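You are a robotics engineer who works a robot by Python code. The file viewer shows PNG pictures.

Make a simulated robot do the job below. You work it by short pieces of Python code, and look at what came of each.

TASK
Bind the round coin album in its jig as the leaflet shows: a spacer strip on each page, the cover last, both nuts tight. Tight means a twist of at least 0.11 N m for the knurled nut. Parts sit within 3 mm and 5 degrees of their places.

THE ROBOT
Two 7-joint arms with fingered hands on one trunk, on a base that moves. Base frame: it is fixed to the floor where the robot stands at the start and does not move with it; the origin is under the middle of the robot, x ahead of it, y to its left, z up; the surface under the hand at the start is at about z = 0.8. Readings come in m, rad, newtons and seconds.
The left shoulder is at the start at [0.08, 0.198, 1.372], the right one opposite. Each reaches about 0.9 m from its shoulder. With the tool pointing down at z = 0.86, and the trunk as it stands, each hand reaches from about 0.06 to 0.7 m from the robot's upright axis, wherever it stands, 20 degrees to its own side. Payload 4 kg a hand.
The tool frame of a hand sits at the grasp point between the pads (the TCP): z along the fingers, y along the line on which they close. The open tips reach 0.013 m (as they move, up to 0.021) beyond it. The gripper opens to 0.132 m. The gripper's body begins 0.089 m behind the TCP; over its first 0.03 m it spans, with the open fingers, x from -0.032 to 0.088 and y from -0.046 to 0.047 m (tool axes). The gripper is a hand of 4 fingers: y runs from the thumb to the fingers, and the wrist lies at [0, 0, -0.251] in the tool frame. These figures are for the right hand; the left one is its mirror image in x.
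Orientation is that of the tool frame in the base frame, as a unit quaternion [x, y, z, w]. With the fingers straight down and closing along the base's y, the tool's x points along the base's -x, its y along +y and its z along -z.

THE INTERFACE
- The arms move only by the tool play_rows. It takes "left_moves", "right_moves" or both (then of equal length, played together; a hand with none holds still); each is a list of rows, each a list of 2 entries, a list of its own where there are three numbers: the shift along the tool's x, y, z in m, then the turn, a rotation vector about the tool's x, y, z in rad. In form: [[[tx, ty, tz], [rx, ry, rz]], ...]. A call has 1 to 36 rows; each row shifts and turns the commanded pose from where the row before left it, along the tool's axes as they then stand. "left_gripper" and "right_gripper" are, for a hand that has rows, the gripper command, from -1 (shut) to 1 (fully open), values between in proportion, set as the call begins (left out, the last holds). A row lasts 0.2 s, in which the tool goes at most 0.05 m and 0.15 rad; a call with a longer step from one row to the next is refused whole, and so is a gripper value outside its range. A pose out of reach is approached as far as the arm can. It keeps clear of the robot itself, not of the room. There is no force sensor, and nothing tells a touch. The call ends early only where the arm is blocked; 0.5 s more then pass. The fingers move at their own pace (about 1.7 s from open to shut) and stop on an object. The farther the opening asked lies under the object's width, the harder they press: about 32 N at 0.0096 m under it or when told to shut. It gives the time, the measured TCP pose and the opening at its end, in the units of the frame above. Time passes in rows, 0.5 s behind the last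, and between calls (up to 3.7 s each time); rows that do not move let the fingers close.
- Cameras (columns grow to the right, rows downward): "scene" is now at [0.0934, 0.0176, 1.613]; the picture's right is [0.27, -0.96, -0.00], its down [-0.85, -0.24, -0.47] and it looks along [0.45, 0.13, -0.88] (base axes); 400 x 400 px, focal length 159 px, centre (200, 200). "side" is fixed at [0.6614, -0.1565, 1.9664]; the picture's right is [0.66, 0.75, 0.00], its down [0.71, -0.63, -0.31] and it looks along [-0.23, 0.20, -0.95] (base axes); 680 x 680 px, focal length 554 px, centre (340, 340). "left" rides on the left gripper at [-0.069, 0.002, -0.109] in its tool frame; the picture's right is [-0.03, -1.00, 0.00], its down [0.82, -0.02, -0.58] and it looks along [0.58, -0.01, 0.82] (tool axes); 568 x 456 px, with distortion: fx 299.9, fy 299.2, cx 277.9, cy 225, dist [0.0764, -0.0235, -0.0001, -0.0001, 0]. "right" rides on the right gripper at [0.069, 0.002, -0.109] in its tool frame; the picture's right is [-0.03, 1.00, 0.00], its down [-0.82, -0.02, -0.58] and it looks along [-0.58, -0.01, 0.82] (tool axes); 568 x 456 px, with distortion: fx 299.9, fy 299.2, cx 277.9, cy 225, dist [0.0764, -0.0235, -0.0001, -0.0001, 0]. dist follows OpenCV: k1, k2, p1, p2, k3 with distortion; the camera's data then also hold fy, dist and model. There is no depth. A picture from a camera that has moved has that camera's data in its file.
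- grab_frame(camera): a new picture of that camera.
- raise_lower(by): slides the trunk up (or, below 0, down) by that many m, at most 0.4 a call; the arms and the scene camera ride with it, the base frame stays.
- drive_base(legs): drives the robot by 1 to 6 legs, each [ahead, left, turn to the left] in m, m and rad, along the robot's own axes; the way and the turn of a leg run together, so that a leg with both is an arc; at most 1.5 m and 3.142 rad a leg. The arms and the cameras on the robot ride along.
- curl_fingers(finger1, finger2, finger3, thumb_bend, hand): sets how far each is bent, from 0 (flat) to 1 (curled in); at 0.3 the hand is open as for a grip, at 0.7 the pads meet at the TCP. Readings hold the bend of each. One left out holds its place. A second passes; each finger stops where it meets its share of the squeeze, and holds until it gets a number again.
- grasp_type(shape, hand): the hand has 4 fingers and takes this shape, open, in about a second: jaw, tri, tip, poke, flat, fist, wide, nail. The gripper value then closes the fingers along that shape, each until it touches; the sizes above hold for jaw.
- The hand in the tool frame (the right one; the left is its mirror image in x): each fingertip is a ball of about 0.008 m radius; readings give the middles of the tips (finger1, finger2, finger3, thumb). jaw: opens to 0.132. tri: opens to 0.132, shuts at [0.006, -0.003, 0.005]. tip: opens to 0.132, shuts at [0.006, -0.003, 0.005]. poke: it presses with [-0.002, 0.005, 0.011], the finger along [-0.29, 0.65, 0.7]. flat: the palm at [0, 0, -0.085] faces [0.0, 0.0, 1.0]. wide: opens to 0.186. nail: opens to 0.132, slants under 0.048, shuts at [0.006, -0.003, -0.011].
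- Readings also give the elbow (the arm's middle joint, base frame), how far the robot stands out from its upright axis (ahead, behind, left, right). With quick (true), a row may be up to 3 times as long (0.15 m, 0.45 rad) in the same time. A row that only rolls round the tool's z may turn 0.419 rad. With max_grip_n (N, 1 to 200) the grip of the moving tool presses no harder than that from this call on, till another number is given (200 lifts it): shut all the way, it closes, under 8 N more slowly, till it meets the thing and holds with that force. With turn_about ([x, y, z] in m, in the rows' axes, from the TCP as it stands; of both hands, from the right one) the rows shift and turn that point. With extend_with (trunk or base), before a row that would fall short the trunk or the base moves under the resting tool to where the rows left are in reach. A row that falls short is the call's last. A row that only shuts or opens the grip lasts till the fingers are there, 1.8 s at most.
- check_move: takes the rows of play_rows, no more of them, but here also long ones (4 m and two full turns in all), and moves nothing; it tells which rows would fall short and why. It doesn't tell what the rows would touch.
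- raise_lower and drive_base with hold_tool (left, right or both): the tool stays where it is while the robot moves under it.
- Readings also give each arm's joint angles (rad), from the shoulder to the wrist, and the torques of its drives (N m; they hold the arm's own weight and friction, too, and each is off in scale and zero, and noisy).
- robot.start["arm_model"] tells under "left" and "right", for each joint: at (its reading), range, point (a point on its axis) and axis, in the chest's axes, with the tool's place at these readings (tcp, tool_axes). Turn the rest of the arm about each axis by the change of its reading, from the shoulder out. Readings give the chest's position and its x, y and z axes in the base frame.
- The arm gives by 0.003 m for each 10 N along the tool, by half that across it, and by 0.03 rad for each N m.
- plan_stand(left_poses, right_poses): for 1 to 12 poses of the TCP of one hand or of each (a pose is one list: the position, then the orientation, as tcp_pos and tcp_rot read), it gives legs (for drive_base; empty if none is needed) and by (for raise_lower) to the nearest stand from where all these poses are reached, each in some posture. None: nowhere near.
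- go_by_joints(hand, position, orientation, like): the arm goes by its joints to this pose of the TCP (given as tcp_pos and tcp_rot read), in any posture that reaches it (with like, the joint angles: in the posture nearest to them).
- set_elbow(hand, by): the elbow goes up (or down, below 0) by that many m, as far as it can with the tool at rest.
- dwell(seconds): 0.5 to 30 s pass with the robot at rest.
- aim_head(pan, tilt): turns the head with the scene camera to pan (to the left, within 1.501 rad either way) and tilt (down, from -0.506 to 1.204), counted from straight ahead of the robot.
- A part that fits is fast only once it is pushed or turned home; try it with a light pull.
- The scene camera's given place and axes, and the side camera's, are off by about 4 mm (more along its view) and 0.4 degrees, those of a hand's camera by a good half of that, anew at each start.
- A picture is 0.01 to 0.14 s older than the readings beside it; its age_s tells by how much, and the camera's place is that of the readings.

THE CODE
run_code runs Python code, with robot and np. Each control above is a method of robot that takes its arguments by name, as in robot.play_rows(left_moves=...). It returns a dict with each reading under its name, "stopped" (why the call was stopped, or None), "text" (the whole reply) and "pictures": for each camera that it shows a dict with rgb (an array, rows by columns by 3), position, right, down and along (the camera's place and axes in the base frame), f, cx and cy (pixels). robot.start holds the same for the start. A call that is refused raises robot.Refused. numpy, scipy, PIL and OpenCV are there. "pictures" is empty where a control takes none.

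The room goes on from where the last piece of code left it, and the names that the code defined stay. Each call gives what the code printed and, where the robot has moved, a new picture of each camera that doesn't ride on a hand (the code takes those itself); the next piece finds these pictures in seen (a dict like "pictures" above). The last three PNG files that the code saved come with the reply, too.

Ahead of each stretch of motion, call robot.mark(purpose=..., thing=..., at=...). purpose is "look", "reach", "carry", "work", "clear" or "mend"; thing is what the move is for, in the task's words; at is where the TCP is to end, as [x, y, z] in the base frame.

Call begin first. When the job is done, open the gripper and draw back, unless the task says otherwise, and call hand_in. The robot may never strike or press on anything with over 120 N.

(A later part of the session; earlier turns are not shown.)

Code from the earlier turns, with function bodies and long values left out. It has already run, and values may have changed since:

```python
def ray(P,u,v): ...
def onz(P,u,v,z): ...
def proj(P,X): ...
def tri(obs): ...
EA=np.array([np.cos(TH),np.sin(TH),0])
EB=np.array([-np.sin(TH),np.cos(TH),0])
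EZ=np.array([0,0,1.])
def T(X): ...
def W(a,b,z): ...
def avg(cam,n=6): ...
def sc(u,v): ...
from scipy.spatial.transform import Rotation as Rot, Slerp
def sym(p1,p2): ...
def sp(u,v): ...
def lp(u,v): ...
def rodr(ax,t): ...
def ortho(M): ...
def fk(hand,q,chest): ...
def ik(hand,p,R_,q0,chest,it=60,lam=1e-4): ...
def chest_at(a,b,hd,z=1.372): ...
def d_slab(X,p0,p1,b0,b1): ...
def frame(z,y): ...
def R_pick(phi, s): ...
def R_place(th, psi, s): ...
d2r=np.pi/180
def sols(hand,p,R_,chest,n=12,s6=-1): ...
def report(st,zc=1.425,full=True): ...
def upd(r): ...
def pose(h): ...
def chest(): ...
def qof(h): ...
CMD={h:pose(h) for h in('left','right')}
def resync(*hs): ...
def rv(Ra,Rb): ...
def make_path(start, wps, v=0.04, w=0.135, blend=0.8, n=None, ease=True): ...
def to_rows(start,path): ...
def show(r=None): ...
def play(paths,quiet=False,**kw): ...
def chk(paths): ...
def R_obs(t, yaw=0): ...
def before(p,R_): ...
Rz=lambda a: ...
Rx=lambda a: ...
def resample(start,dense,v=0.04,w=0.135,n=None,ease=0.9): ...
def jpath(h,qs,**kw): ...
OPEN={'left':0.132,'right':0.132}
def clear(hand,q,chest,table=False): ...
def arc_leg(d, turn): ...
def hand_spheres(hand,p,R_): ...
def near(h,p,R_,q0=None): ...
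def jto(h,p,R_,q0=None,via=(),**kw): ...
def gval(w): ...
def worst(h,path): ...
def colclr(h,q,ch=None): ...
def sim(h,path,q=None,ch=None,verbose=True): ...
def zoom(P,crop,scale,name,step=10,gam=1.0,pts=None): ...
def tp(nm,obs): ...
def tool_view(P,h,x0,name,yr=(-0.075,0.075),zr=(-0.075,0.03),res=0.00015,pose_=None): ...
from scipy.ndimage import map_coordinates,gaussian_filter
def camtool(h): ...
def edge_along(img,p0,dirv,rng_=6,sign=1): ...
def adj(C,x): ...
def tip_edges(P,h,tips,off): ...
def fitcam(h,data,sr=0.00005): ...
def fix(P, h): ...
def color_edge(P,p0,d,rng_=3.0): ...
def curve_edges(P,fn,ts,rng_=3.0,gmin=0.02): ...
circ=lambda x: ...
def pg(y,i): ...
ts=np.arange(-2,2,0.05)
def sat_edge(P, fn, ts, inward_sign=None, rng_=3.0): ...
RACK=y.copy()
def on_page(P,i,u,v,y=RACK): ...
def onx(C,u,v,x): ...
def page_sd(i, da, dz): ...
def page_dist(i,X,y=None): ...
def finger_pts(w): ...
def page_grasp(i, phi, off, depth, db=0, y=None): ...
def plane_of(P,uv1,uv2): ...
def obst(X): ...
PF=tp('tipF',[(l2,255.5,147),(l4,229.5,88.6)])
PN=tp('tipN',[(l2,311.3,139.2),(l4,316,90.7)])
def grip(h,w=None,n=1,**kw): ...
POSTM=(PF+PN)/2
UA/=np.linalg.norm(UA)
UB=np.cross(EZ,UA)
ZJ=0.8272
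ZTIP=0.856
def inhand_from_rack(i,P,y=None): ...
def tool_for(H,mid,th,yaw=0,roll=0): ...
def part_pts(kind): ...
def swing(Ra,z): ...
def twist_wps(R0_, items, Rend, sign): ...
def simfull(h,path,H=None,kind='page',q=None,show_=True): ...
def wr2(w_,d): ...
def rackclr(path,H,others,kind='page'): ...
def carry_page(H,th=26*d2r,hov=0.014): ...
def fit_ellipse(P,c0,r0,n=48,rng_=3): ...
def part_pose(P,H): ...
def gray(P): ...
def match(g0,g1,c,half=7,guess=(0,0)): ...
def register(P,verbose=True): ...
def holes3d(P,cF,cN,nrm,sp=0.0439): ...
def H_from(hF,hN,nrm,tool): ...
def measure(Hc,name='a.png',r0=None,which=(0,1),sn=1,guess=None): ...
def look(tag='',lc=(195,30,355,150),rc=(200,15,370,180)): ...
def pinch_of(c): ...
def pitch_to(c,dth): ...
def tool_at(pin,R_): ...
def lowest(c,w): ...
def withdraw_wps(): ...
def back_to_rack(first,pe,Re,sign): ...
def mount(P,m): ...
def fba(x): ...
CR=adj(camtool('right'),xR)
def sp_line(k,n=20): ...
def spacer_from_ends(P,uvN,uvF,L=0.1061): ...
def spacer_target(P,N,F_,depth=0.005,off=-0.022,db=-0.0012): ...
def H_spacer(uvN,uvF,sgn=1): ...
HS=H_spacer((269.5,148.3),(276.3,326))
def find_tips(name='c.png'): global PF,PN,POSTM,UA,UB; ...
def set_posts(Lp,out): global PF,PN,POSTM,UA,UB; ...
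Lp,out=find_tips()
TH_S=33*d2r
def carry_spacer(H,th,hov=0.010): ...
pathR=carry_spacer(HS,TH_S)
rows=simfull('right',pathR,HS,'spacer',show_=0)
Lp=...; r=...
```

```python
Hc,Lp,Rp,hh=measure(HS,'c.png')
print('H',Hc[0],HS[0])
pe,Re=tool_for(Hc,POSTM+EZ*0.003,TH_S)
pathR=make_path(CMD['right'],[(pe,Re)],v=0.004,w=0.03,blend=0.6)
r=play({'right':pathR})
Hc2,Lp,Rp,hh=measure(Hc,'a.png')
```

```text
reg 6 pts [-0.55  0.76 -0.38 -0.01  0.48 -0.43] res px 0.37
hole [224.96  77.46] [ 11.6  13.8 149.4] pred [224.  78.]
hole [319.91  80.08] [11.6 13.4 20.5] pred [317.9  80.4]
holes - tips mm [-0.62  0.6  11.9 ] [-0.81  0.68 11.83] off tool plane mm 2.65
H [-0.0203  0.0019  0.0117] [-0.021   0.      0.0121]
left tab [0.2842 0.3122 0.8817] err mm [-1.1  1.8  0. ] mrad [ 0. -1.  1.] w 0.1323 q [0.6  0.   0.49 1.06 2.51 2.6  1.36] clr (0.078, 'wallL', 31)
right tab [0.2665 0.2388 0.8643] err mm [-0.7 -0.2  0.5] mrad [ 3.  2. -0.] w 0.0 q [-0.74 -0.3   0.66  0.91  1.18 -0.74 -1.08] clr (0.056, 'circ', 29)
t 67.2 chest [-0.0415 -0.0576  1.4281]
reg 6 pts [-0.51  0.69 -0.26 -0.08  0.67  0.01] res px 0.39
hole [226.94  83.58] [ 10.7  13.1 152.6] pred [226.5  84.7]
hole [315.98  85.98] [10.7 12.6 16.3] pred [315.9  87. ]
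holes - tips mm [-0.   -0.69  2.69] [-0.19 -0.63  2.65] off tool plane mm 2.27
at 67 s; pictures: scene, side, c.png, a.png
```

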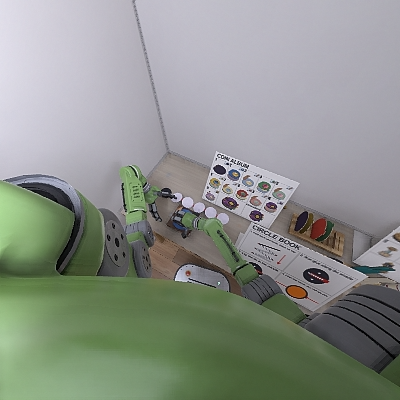

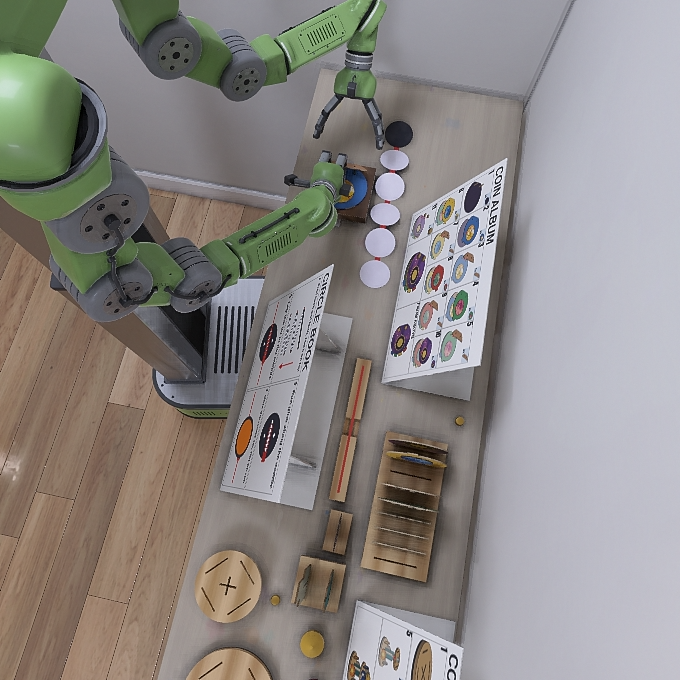

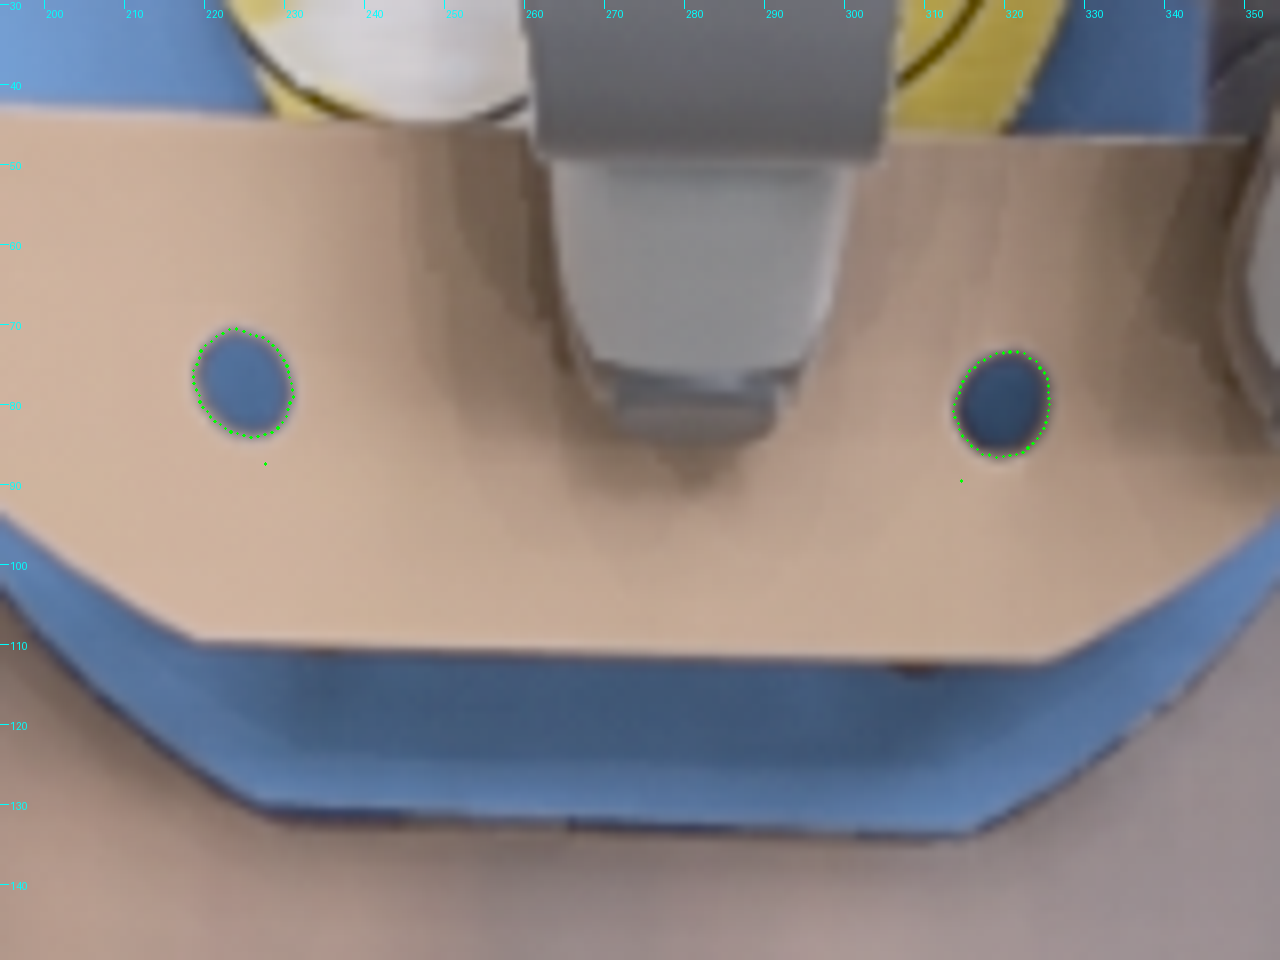

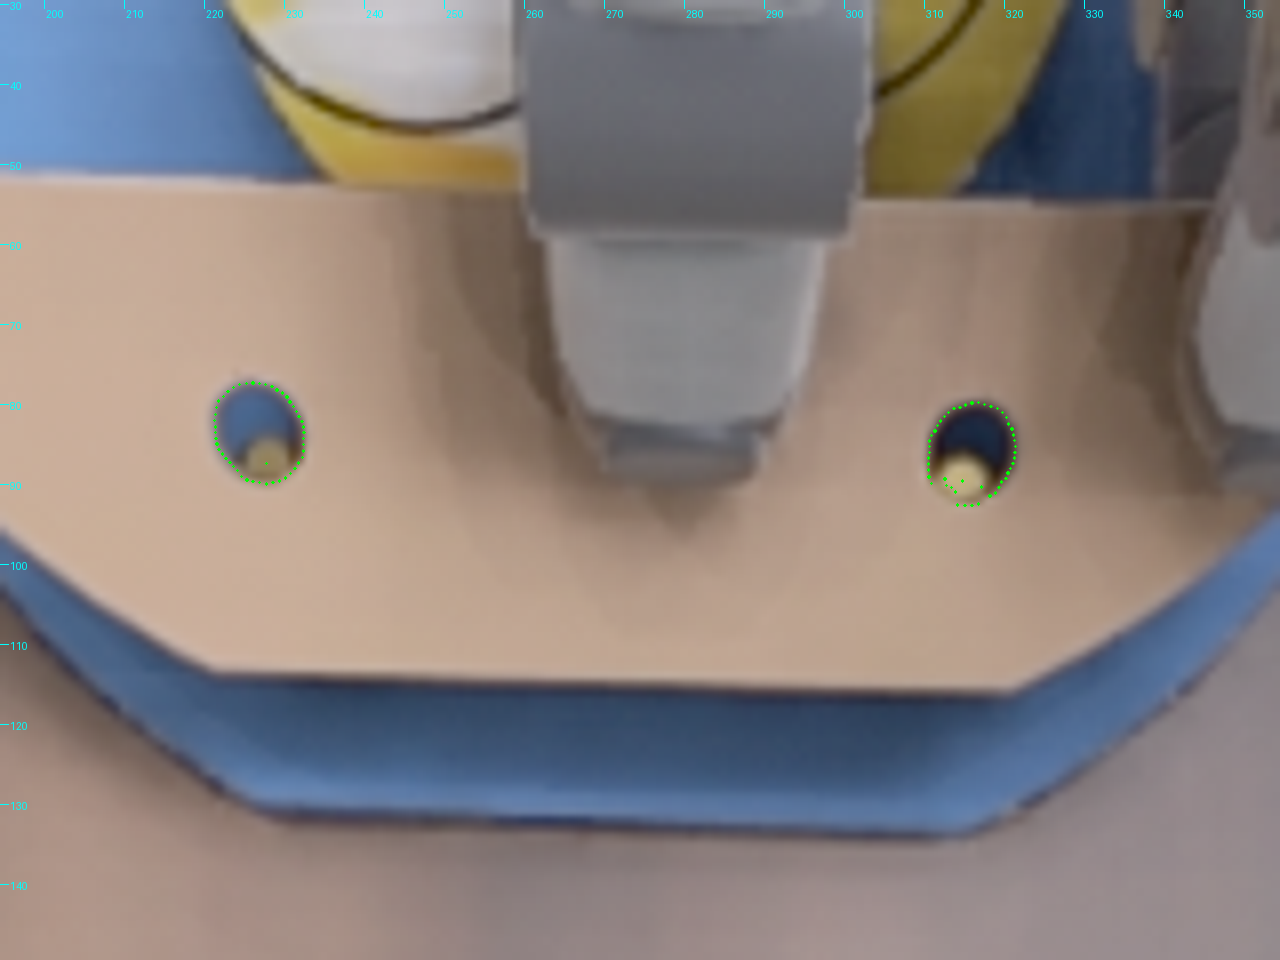

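```python
Hc=Hc2
pe,Re=tool_for(Hc,POSTM-EZ*0.0035,TH_S)
print('lowest finger over blue page mm: shut',1000*(lowest((pe,Re),-0.002)-ZJ-0.0025),'open6',1000*(lowest((pe,Re),0.006)-ZJ-0.0025))
pathR=make_path(CMD['right'],[(pe+EZ*0.0055,Re),(pe,Re)],v=0.002,w=0.03,blend=0.5)
r=play({'right':pathR})
Lp,Rp=look(rc=(160,100,380,340))
```

```text
lowest finger over blue page mm: shut 6.384599746780241 open6 3.9086979442840026
left tab [0.2841 0.3122 0.8818] err mm [-1.2  1.8  0.1] mrad [ 0. -1.  1.] w 0.1323 q [0.6  0.   0.49 1.06 2.51 2.6  1.36] clr (0.077, 'wallL', 31)
right tab [0.2677 0.2392 0.858 ] err mm [ 0.4 -0.3  0.4] mrad [ 3. -3. -2.] w 0.0 q [-0.74 -0.28  0.64  0.9   1.2  -0.73 -1.1 ] clr (0.055, 'circ', 29)
t 68.4 chest [-0.0418 -0.0579  1.4281]
reg 6 pts [-0.53  0.84 -0.42 -0.04  0.52 -0.28] res px 0.42
at 68 s; pictures: scene, side, a.png, b.png
```

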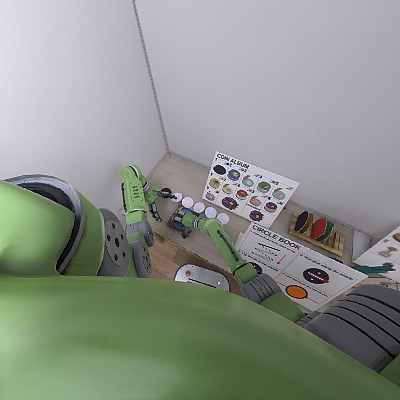

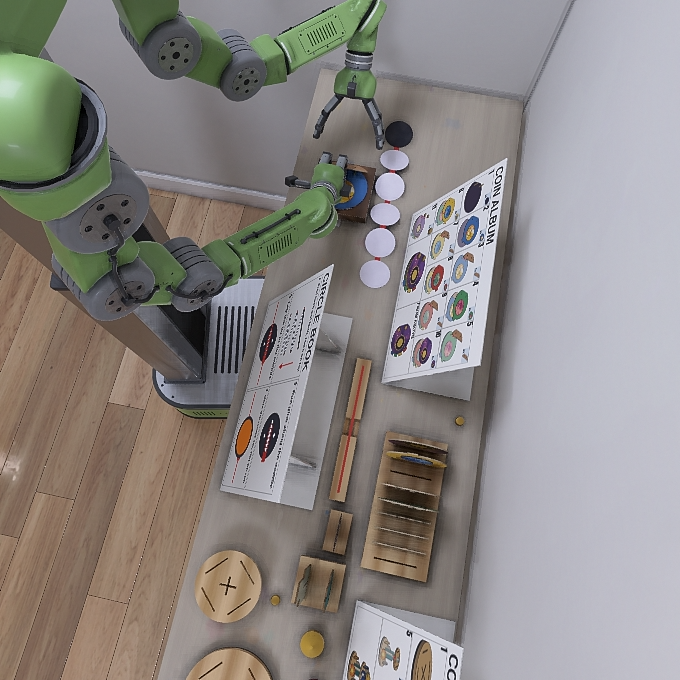

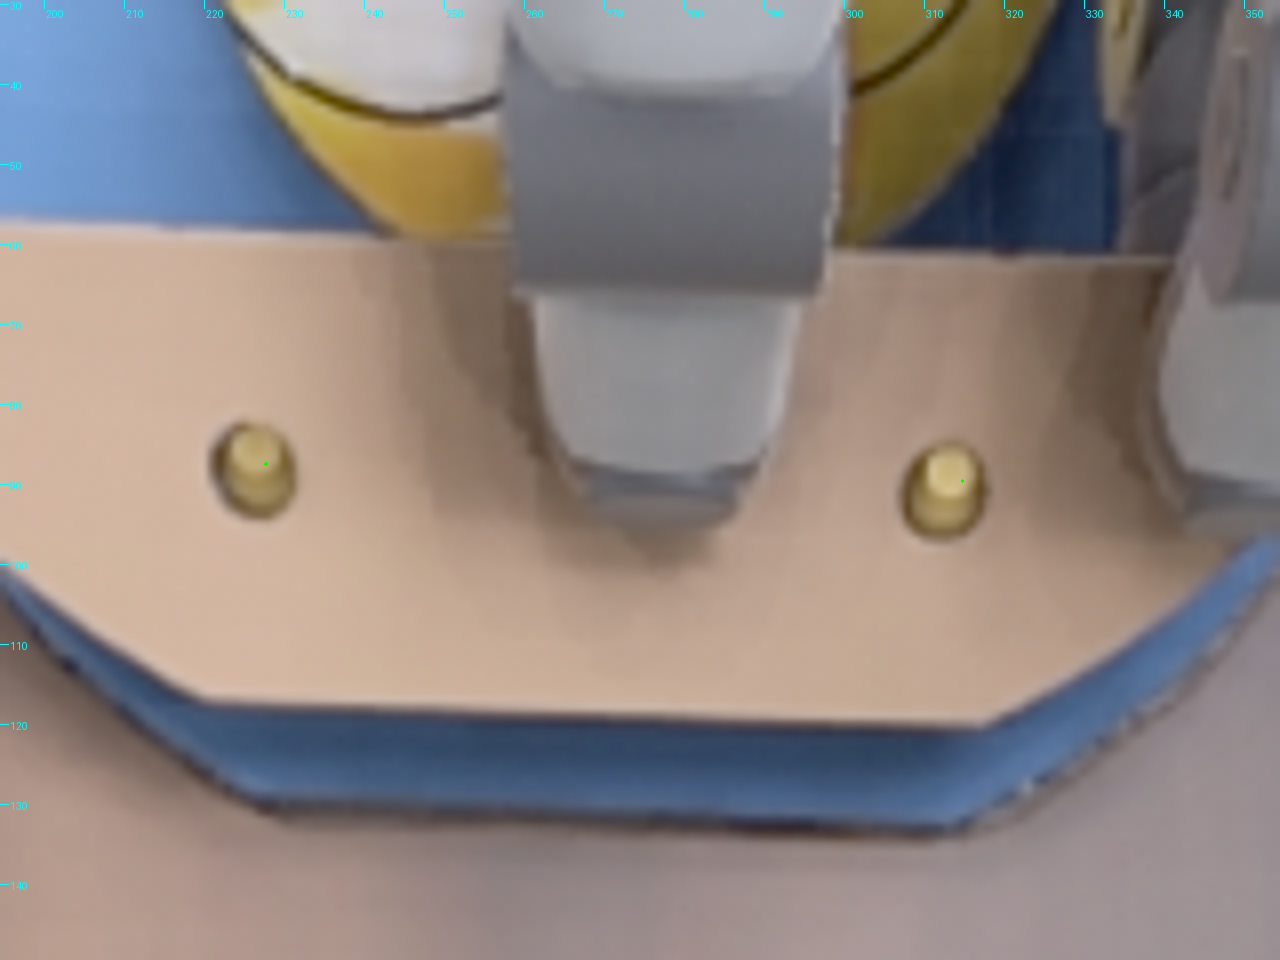

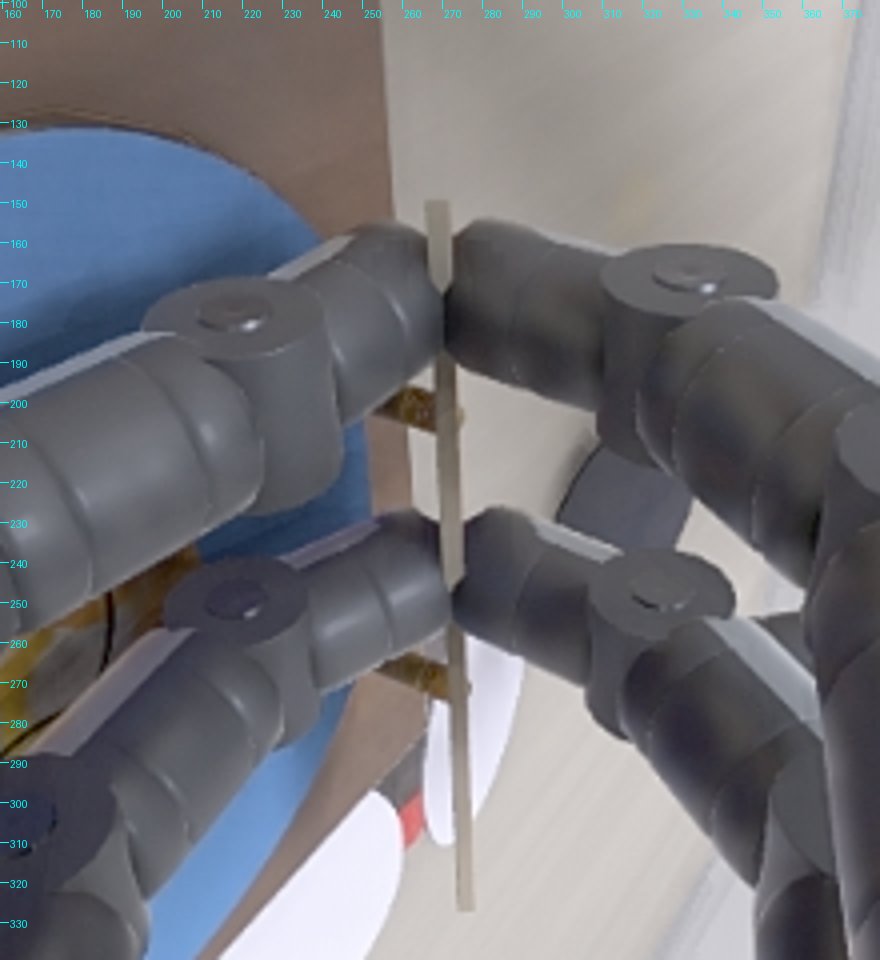

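```python
tgt=(CMD['right'][0]-EZ*0.0015-UA*0.0005+UB*0.0003,CMD['right'][1])
r=play({'right':[tgt]},quiet=True)
robot.mark(purpose='clear',thing='spacer strip 1',at=[float(x) for x in CMD['right'][0]-CMD['right'][1][:,2]*0.04])
grip('right',0.007);OPEN['right']=0.007
Lp,Rp=look(rc=(160,100,380,340))
```

```text
right width 0.0065 tips [[0.0184, 0.0094, 0.004], [-0.0179, 0.0101, 0.0058], [-0.0182, -0.0081, 0.0046], [0.0185, -0.0095, 0.0042]] stopped None
reg 6 pts [-0.53  0.59 -0.05  0.54  0.33 -0.04] res px 0.52
at 70 s; pictures: scene, side, a.png, b.png
```

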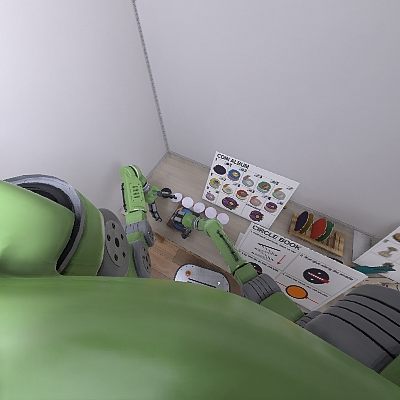

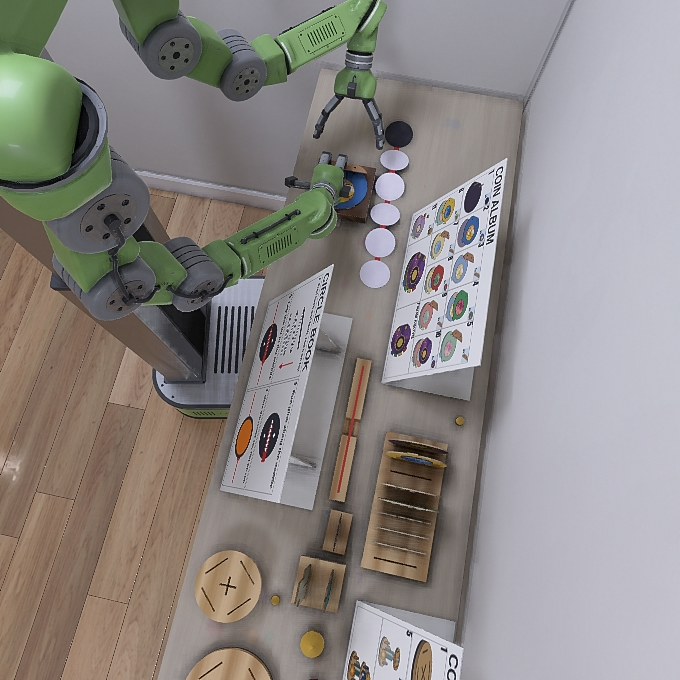

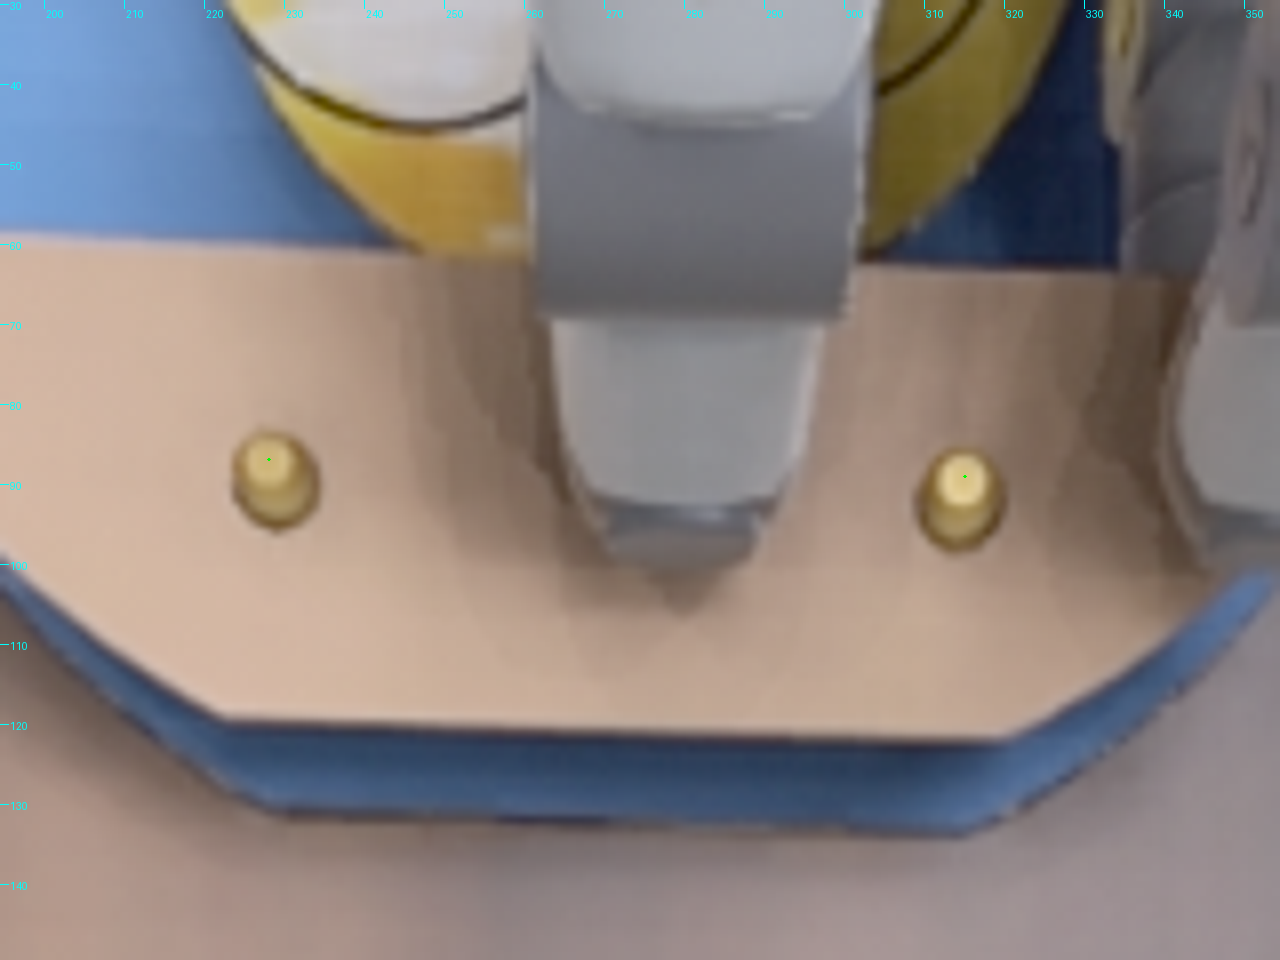

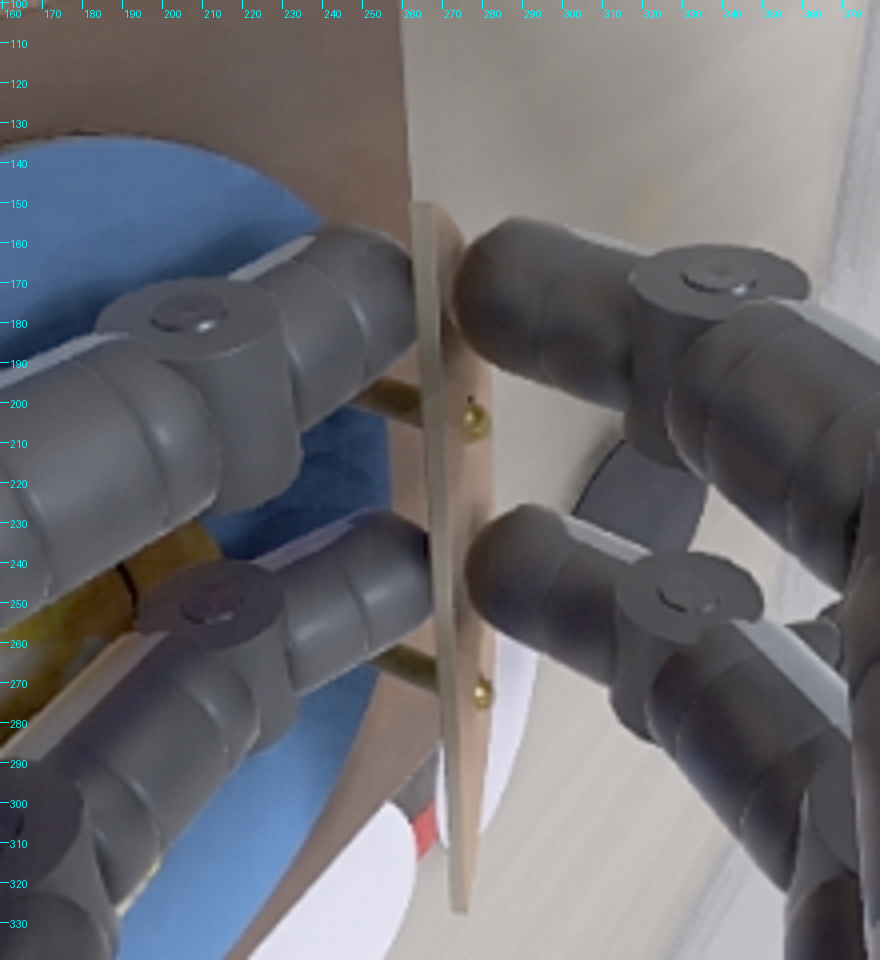

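```python
c0=CMD['right'];c1=(c0[0]+c0[1][:,1]*0.0012,c0[1]);c2=(c1[0]-c0[1][:,2]*0.03,c0[1])
pathR=[c1,c1]+make_path(c1,[(c1[0]-c0[1][:,2]*0.012,c0[1],0.004),c2+(0.01,)],blend=0.6)
r=play({'right':pathR},right_gripper=gval(0.012));OPEN['right']=0.012
Lp,Rp=look(lc=(150,20,400,170),rc=(160,100,380,340))
```

```text
left tab [0.2841 0.3122 0.8818] err mm [-1.2  1.8  0.1] mrad [ 0. -1.  1.] w 0.1323 q [0.6  0.   0.49 1.06 2.51 2.6  1.36] clr (0.077, 'wallL', 31)
right tab [0.2671 0.2135 0.8736] err mm [ 0.1 -1.8  0.3] mrad [ 6. -4. -2.] w 0.0127 q [-0.69 -0.4   0.71  1.    1.18 -0.8  -1.05] clr (0.046, 'circ', 30)
t 71.9 chest [-0.0416 -0.0579  1.4281]
reg 6 pts [-0.53  0.57 -0.32  0.81 -0.04 -1.22] res px 0.9
at 72 s; pictures: scene, side, a.png, b.png
```

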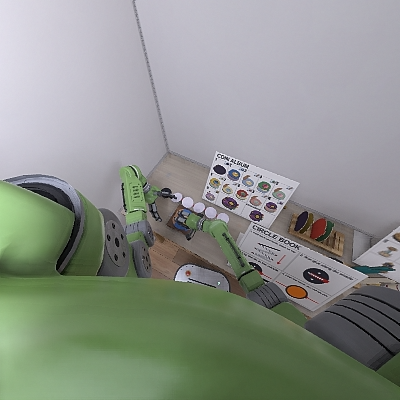

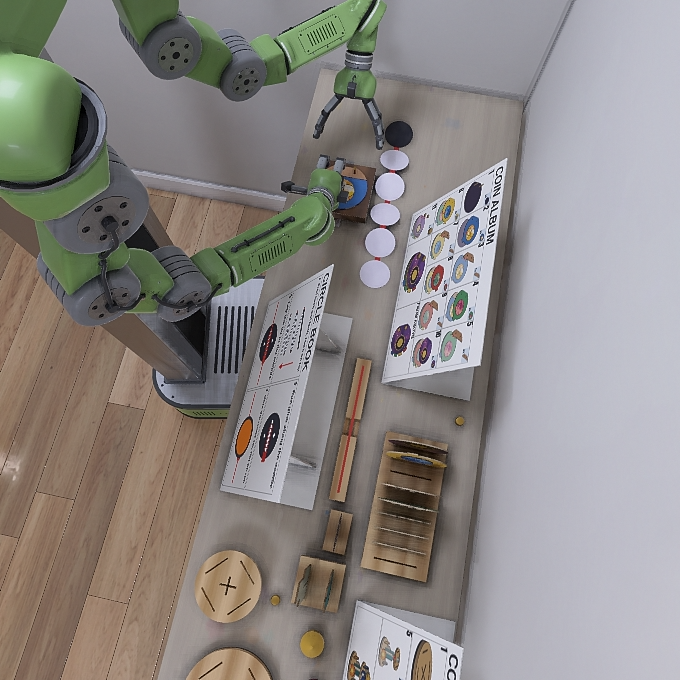

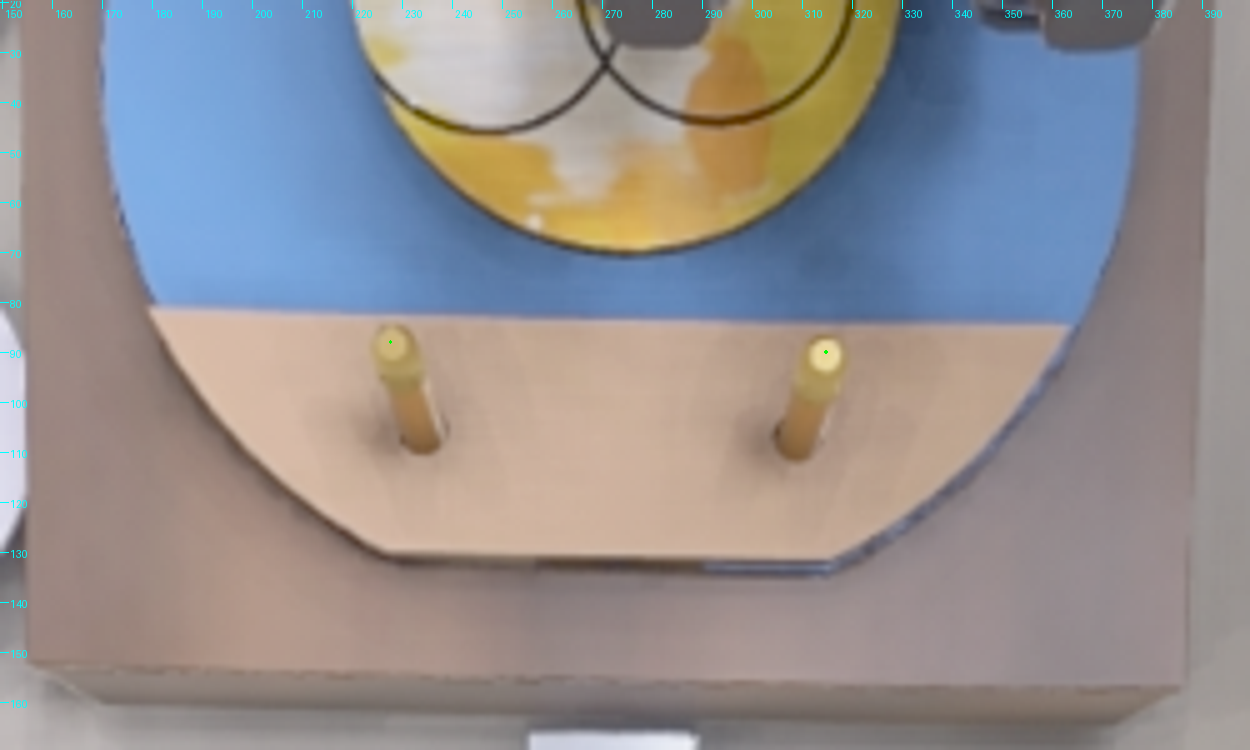

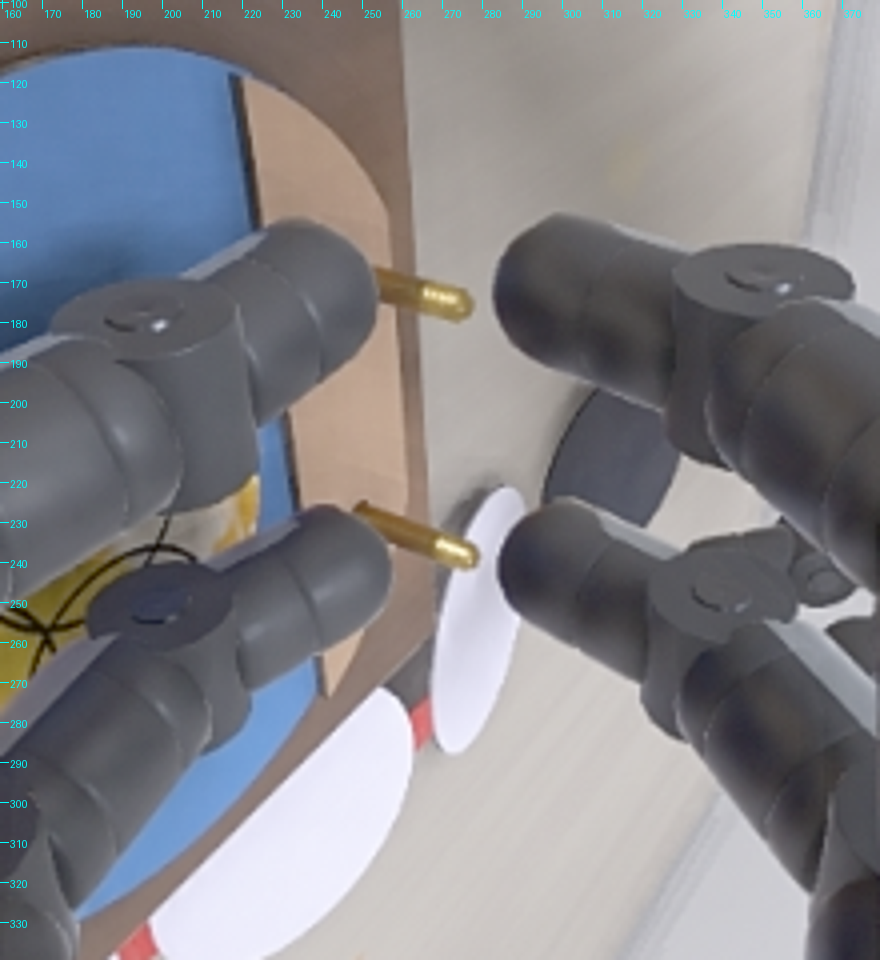

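```python
RACK[0]=0.5572
def go_page(i,phi,off,depth,db,sign=0,first=None):
    pG,RG,ins=page_grasp(i,phi*d2r,off,depth,db);print('inside',ins,T(pG))
    up=W(0,RACK[8+i],1);up/=np.linalg.norm(up);pe=pG+up*0.028;a1=T(pe)
    first=first or [(CMD['right'][0]+EZ*0.04-EB*0.03,CMD['right'][1],0.04)]
    items=[wr2((0.33,-0.01,1.14),(0.0,0.70,-0.7))+(0.2,),wr2((0.457,-0.125,1.232),(-0.06,0.48,-0.87))+(0.5,),wr2((0.52,-0.31,1.265),(-0.15,0.2,-0.96))+(0.8,),
           (W(a1[0]-0.025,a1[1]+0.005,1.0),W(-0.15,0.03,-1),1.0)]
    wps,tw=twist_wps(first[-1][1],items,RG,sign)
    path=make_path(CMD['right'],first+wps+[(pe,RG,0.025)],v=0.047,w=0.143,blend=0.9)
    rows=simfull('right',path,None,show_=0);return pG,RG,up,path,rows
def okrows(rows,c=0.018): return min(r_[1][0] for r_ in rows)>c and min(r_[4] for r_ in rows)>0.008 and max(r_[5] for r_ in rows)<0.001
pG,RG,upP,pathR,rows=go_page(4,12,0.0,0.0515,-0.001)
r=chk({'right':pathR+[(pG,RG)]})
if okrows(rows) and r['text'].startswith('every'):
    robot.mark(purpose='reach',thing='green page',at=[float(x) for x in pG])
    r=play({'right':pathR},right_gripper=gval(0.009));OPEN['right']=0.009
    Rp=fix(avg('right',3),'right');print('tool-cmd',1000*T(Rp['toolp']-CMD['right'][0]))
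    zoom(Rp,(150,10,400,290),4,'b.png',gam=0.7,pts=[proj(Rp,pg(RACK,i)(t)) for i in (3,4) for t in ts])
    for t in(-0.1,0.2,0.5): print('+b face rim in tool',Rp['toolR'].T@(pg(RACK,4)(t)-Rp['toolp']))
    Lp,out=find_tips()
```

```text
inside [0.005444981899004005, 0.005444981899004012] [ 0.5689 -0.4813  0.9205]
rows 23 min clr (0.032, 'wall', 31) part 9 col 0.019 e 0.0008 dq 0.21
right hand would fall short: row 24 (row 24: the arm is stretched; short by 0.025 m and 0.0 rad; the last pose is in reach with the trunk moved by -0.05 m; with extend_with the robot looks for a place from which the rows are in reach)
right fingertips at the last pose, as now bent (base frame): [[0.722, -0.043, 0.921], [0.75, -0.021, 0.914], [0.767, -0.045, 0.912], [0.737, -0.066, 0.92]]
at 72 s; pictures: scene, side
```

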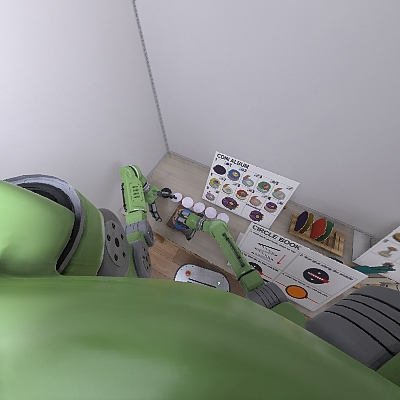

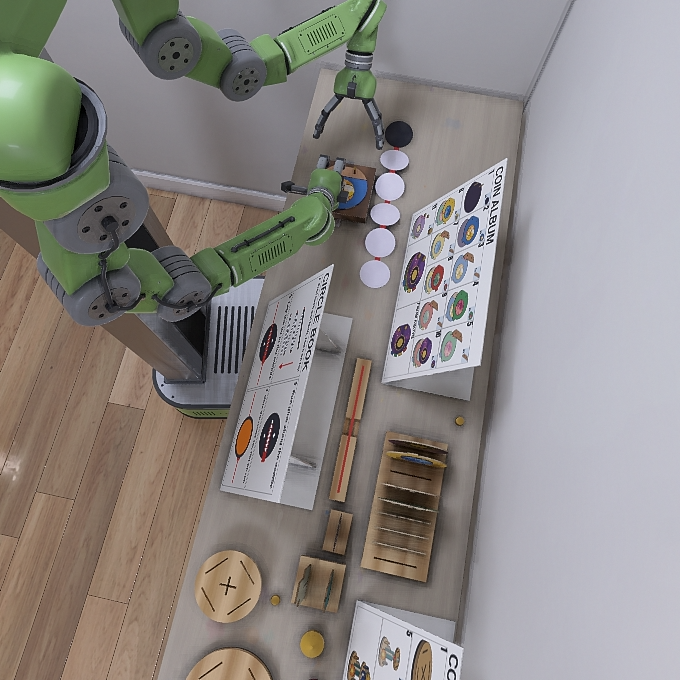

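```python
def go_page(i,phi,off,depth,db,sign=0,first=None,unlean=0.0):
    pG,RG,ins=page_grasp(i,phi*d2r,off,depth,db);print('inside',ins,T(pG))
    pin=pG+RG[:,2]*0.005;RG=Rot.from_rotvec(-EA*unlean).as_matrix()@RG;pG=pin-RG[:,2]*0.005
    up=W(0,RACK[8+i],1);up/=np.linalg.norm(up);pe=pG+up*0.028;a1=T(pe)
    first=first or [(CMD['right'][0]+EZ*0.04-EB*0.03,CMD['right'][1],0.04)]
    items=[wr2((0.33,-0.01,1.14),(0.0,0.70,-0.7))+(0.2,),wr2((0.457,-0.125,1.232),(-0.06,0.48,-0.87))+(0.5,),wr2((0.52,-0.31,1.265),(-0.15,0.2,-0.96))+(0.8,),
           (W(a1[0]-0.025,a1[1]+0.005,1.0),W(-0.15,0.03,-1),1.0)]
    wps,tw=twist_wps(first[-1][1],items,RG,sign)
    path=make_path(CMD['right'],first+wps+[(pe,RG,0.025)],v=0.047,w=0.143,blend=0.9)
    rows=simfull('right',path+[(pG,RG)],None,show_=0);print('tool z',T(RG[:,2]),'q end',np.round(rows[-1][7],2));return pG,RG,up,path,rows
pG,RG,upP,pathR,rows=go_page(4,10,0.001,0.0515,-0.0005,unlean=0.045)
r=chk({'right':pathR+[(pG,RG)]})
if okrows(rows) and r['text'].startswith('every'):
    robot.mark(purpose='reach',thing='green page',at=[float(x) for x in pG])
    r=play({'right':pathR},right_gripper=gval(0.009));OPEN['right']=0.009
    Rp=fix(avg('right',3),'right');print('tool-cmd',1000*T(Rp['toolp']-CMD['right'][0]))
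    zoom(Rp,(150,10,400,290),4,'b.png',gam=0.7,pts=[proj(Rp,pg(RACK,i)(t)) for i in (3,4) for t in ts])
    for t in(-0.1,0.2,0.5): print('+b face rim in tool',Rp['toolR'].T@(pg(RACK,4)(t)-Rp['toolp']))
    Lp,out=find_tips()
```

```text
inside [0.0057667076418921465, 0.005106922112164278] [ 0.5679 -0.4808  0.9208]
rows 24 min clr (0.039, 'circ', 5) part 9 col 0.019 e 0.0001 dq 0.21
tool z [-0.1728  0.0116 -0.9849] q end [ 0.64  1.01 -0.05  0.38  0.51 -1.82 -1.41]
every row is in reach
right fingertips at the last pose, as now bent (base frame): [[0.721, -0.043, 0.92], [0.749, -0.022, 0.914], [0.766, -0.045, 0.914], [0.736, -0.066, 0.92]]
left tab [0.2848 0.3105 0.8826] err mm [-0.5  0.1  0.9] mrad [-1.  1.  1.] w 0.1323 q [ 0.6  -0.02  0.55  1.03  2.52  2.59  1.36] clr (0.079, 'wallL', 31)
right tab [ 0.5696 -0.4826  0.949 ] err mm [ 1.6 -0.5  0.3] mrad [ 3.  1. -4.] w 0.0092 q [ 0.64  0.85  0.2   0.42  0.6  -2.   -1.33] clr (0.038, 'wall', 31)
t 77.5 chest [-0.0392 -0.0595  1.428 ]
tool-cmd [ 0.9526 -2.2611 -0.1928]
+b face rim in tool [0.0133 0.0051 0.0262]
+b face rim in tool [-0.0044  0.0051  0.024 ]
+b face rim in tool [-0.0221  0.0053  0.0271]
reg 6 pts [-1.14  0.13  0.4   0.29  0.7   1.19] res px 0.27
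at 78 s; pictures: scene, side, b.png, c.png
```

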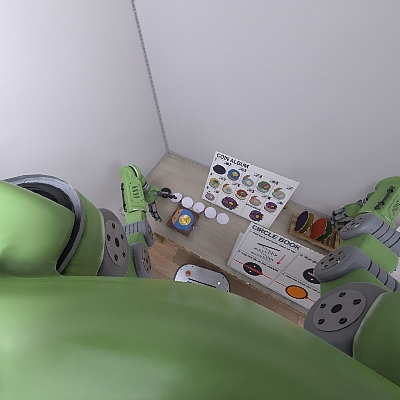

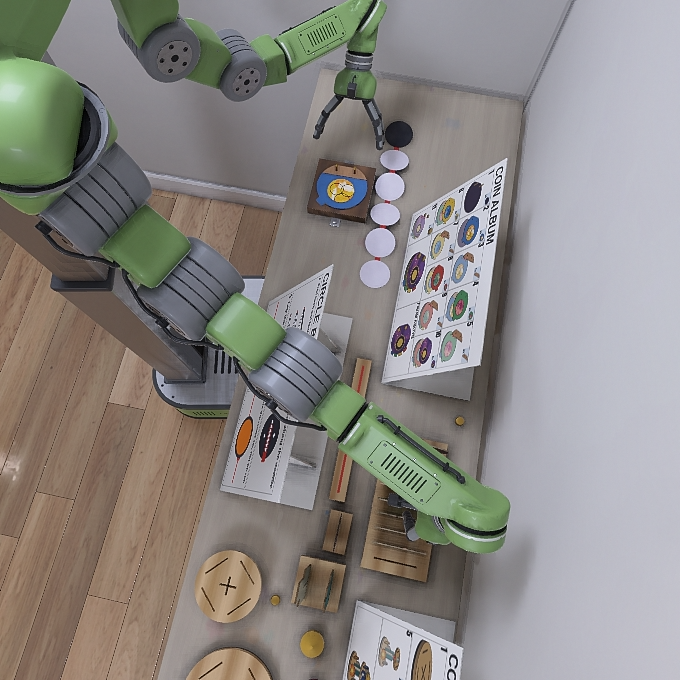

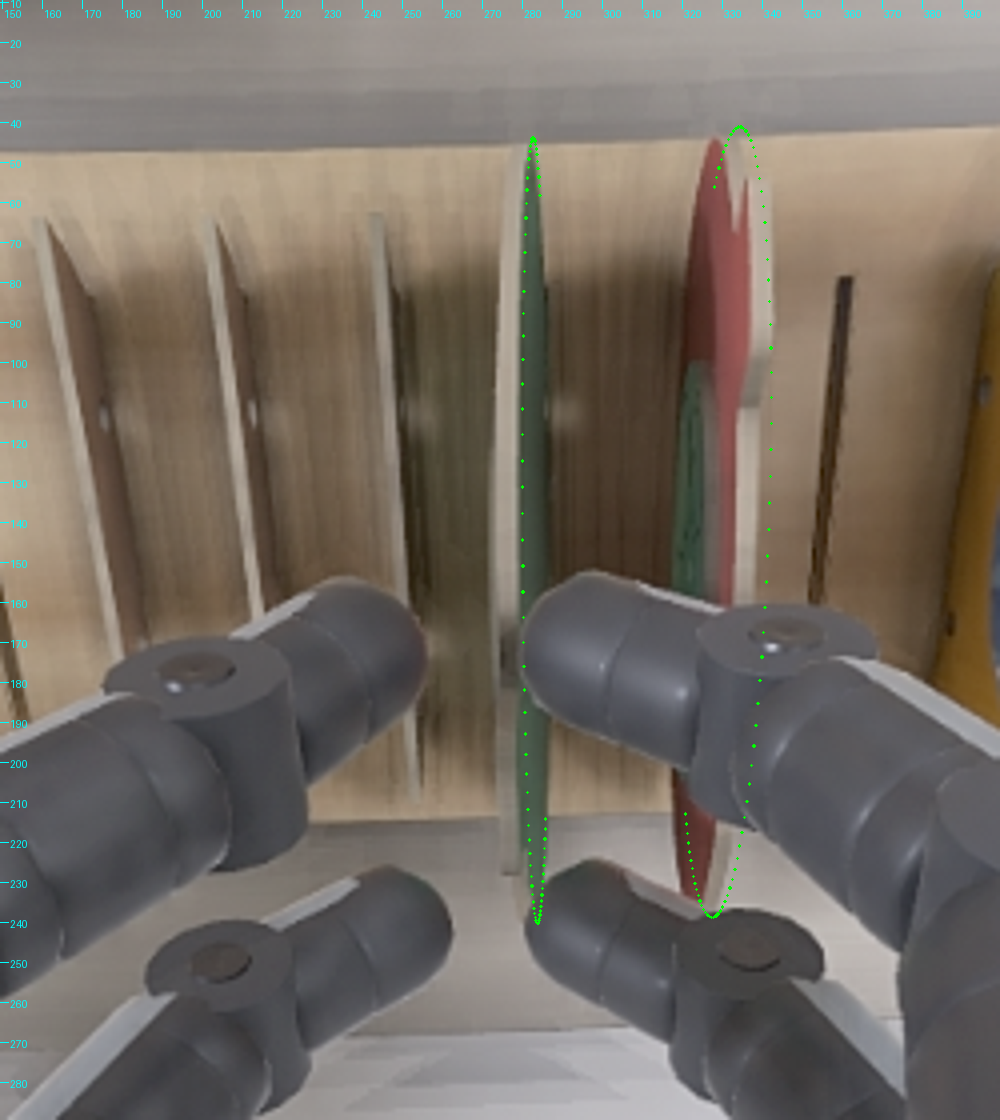

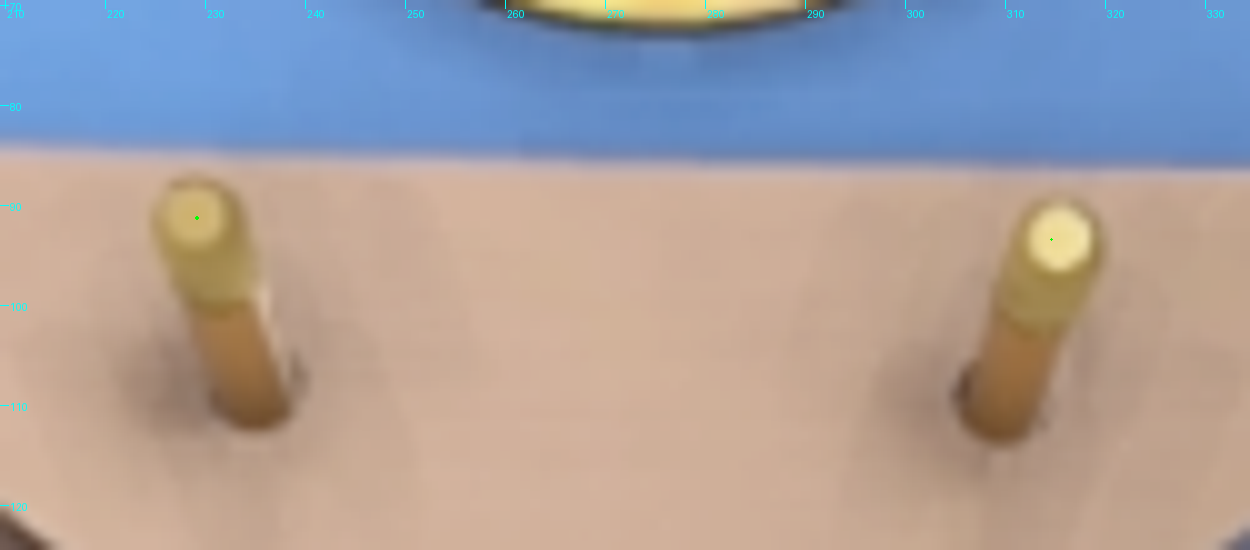

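```python
set_posts(Lp,[(228.9,91.0),(315.5,93.1)])
pathR=make_path(CMD['right'],[(pG+upP*0.016+EB*0.0012,RG),(pG+EB*0.0012,RG)],v=0.007,blend=0.7)
r=play({'right':pathR},quiet=True)
if not r['stopped']: grip('right');OPEN['right']=0.003
Rp=fix(avg('right',2),'right');zoom(Rp,(150,0,400,300),4,'a.png',gam=0.7,pts=[proj(Rp,pg(RACK,i)(t)) for i in (4,) for t in ts])
H=inhand_from_rack(4,Rp);print(H[0])
TH_P=26*d2r
pathR=carry_page(H,th=TH_P,hov=0.016);rows=simfull('right',pathR,H,show_=0);rc=rackclr(pathR,H,[0,1,3]);print(rc)
for th in(23,25,27):
    pe,Re=tool_for(H,POSTM-EZ*0.005,th*d2r);q,e=near('right',pe,Re,rows[-1][7]);print(th,clear('right',q,chest(),True))
```

```text
posts moved mm [-0.06  0.05  0.  ] [-0.03  0.02  0.  ] sp 0.0436893219997158
right width 0.0 tips [[0.0174, 0.0061, 0.0053], [-0.0183, 0.0056, 0.0046], [-0.0183, -0.006, 0.0048], [0.018, -0.006, 0.0044]] stopped None
[-0.0054  0.      0.0962]
rows 35 min clr (0.03, 'circ', 31) part 0.052 col 0.013 e 0.0001 dq 0.23
0.0208
23 (0.011, 'circ', 31)
25 (0.018, 'circ', 31)
27 (0.025, 'circ', 31)
at 80 s; pictures: scene, side, a.png
```

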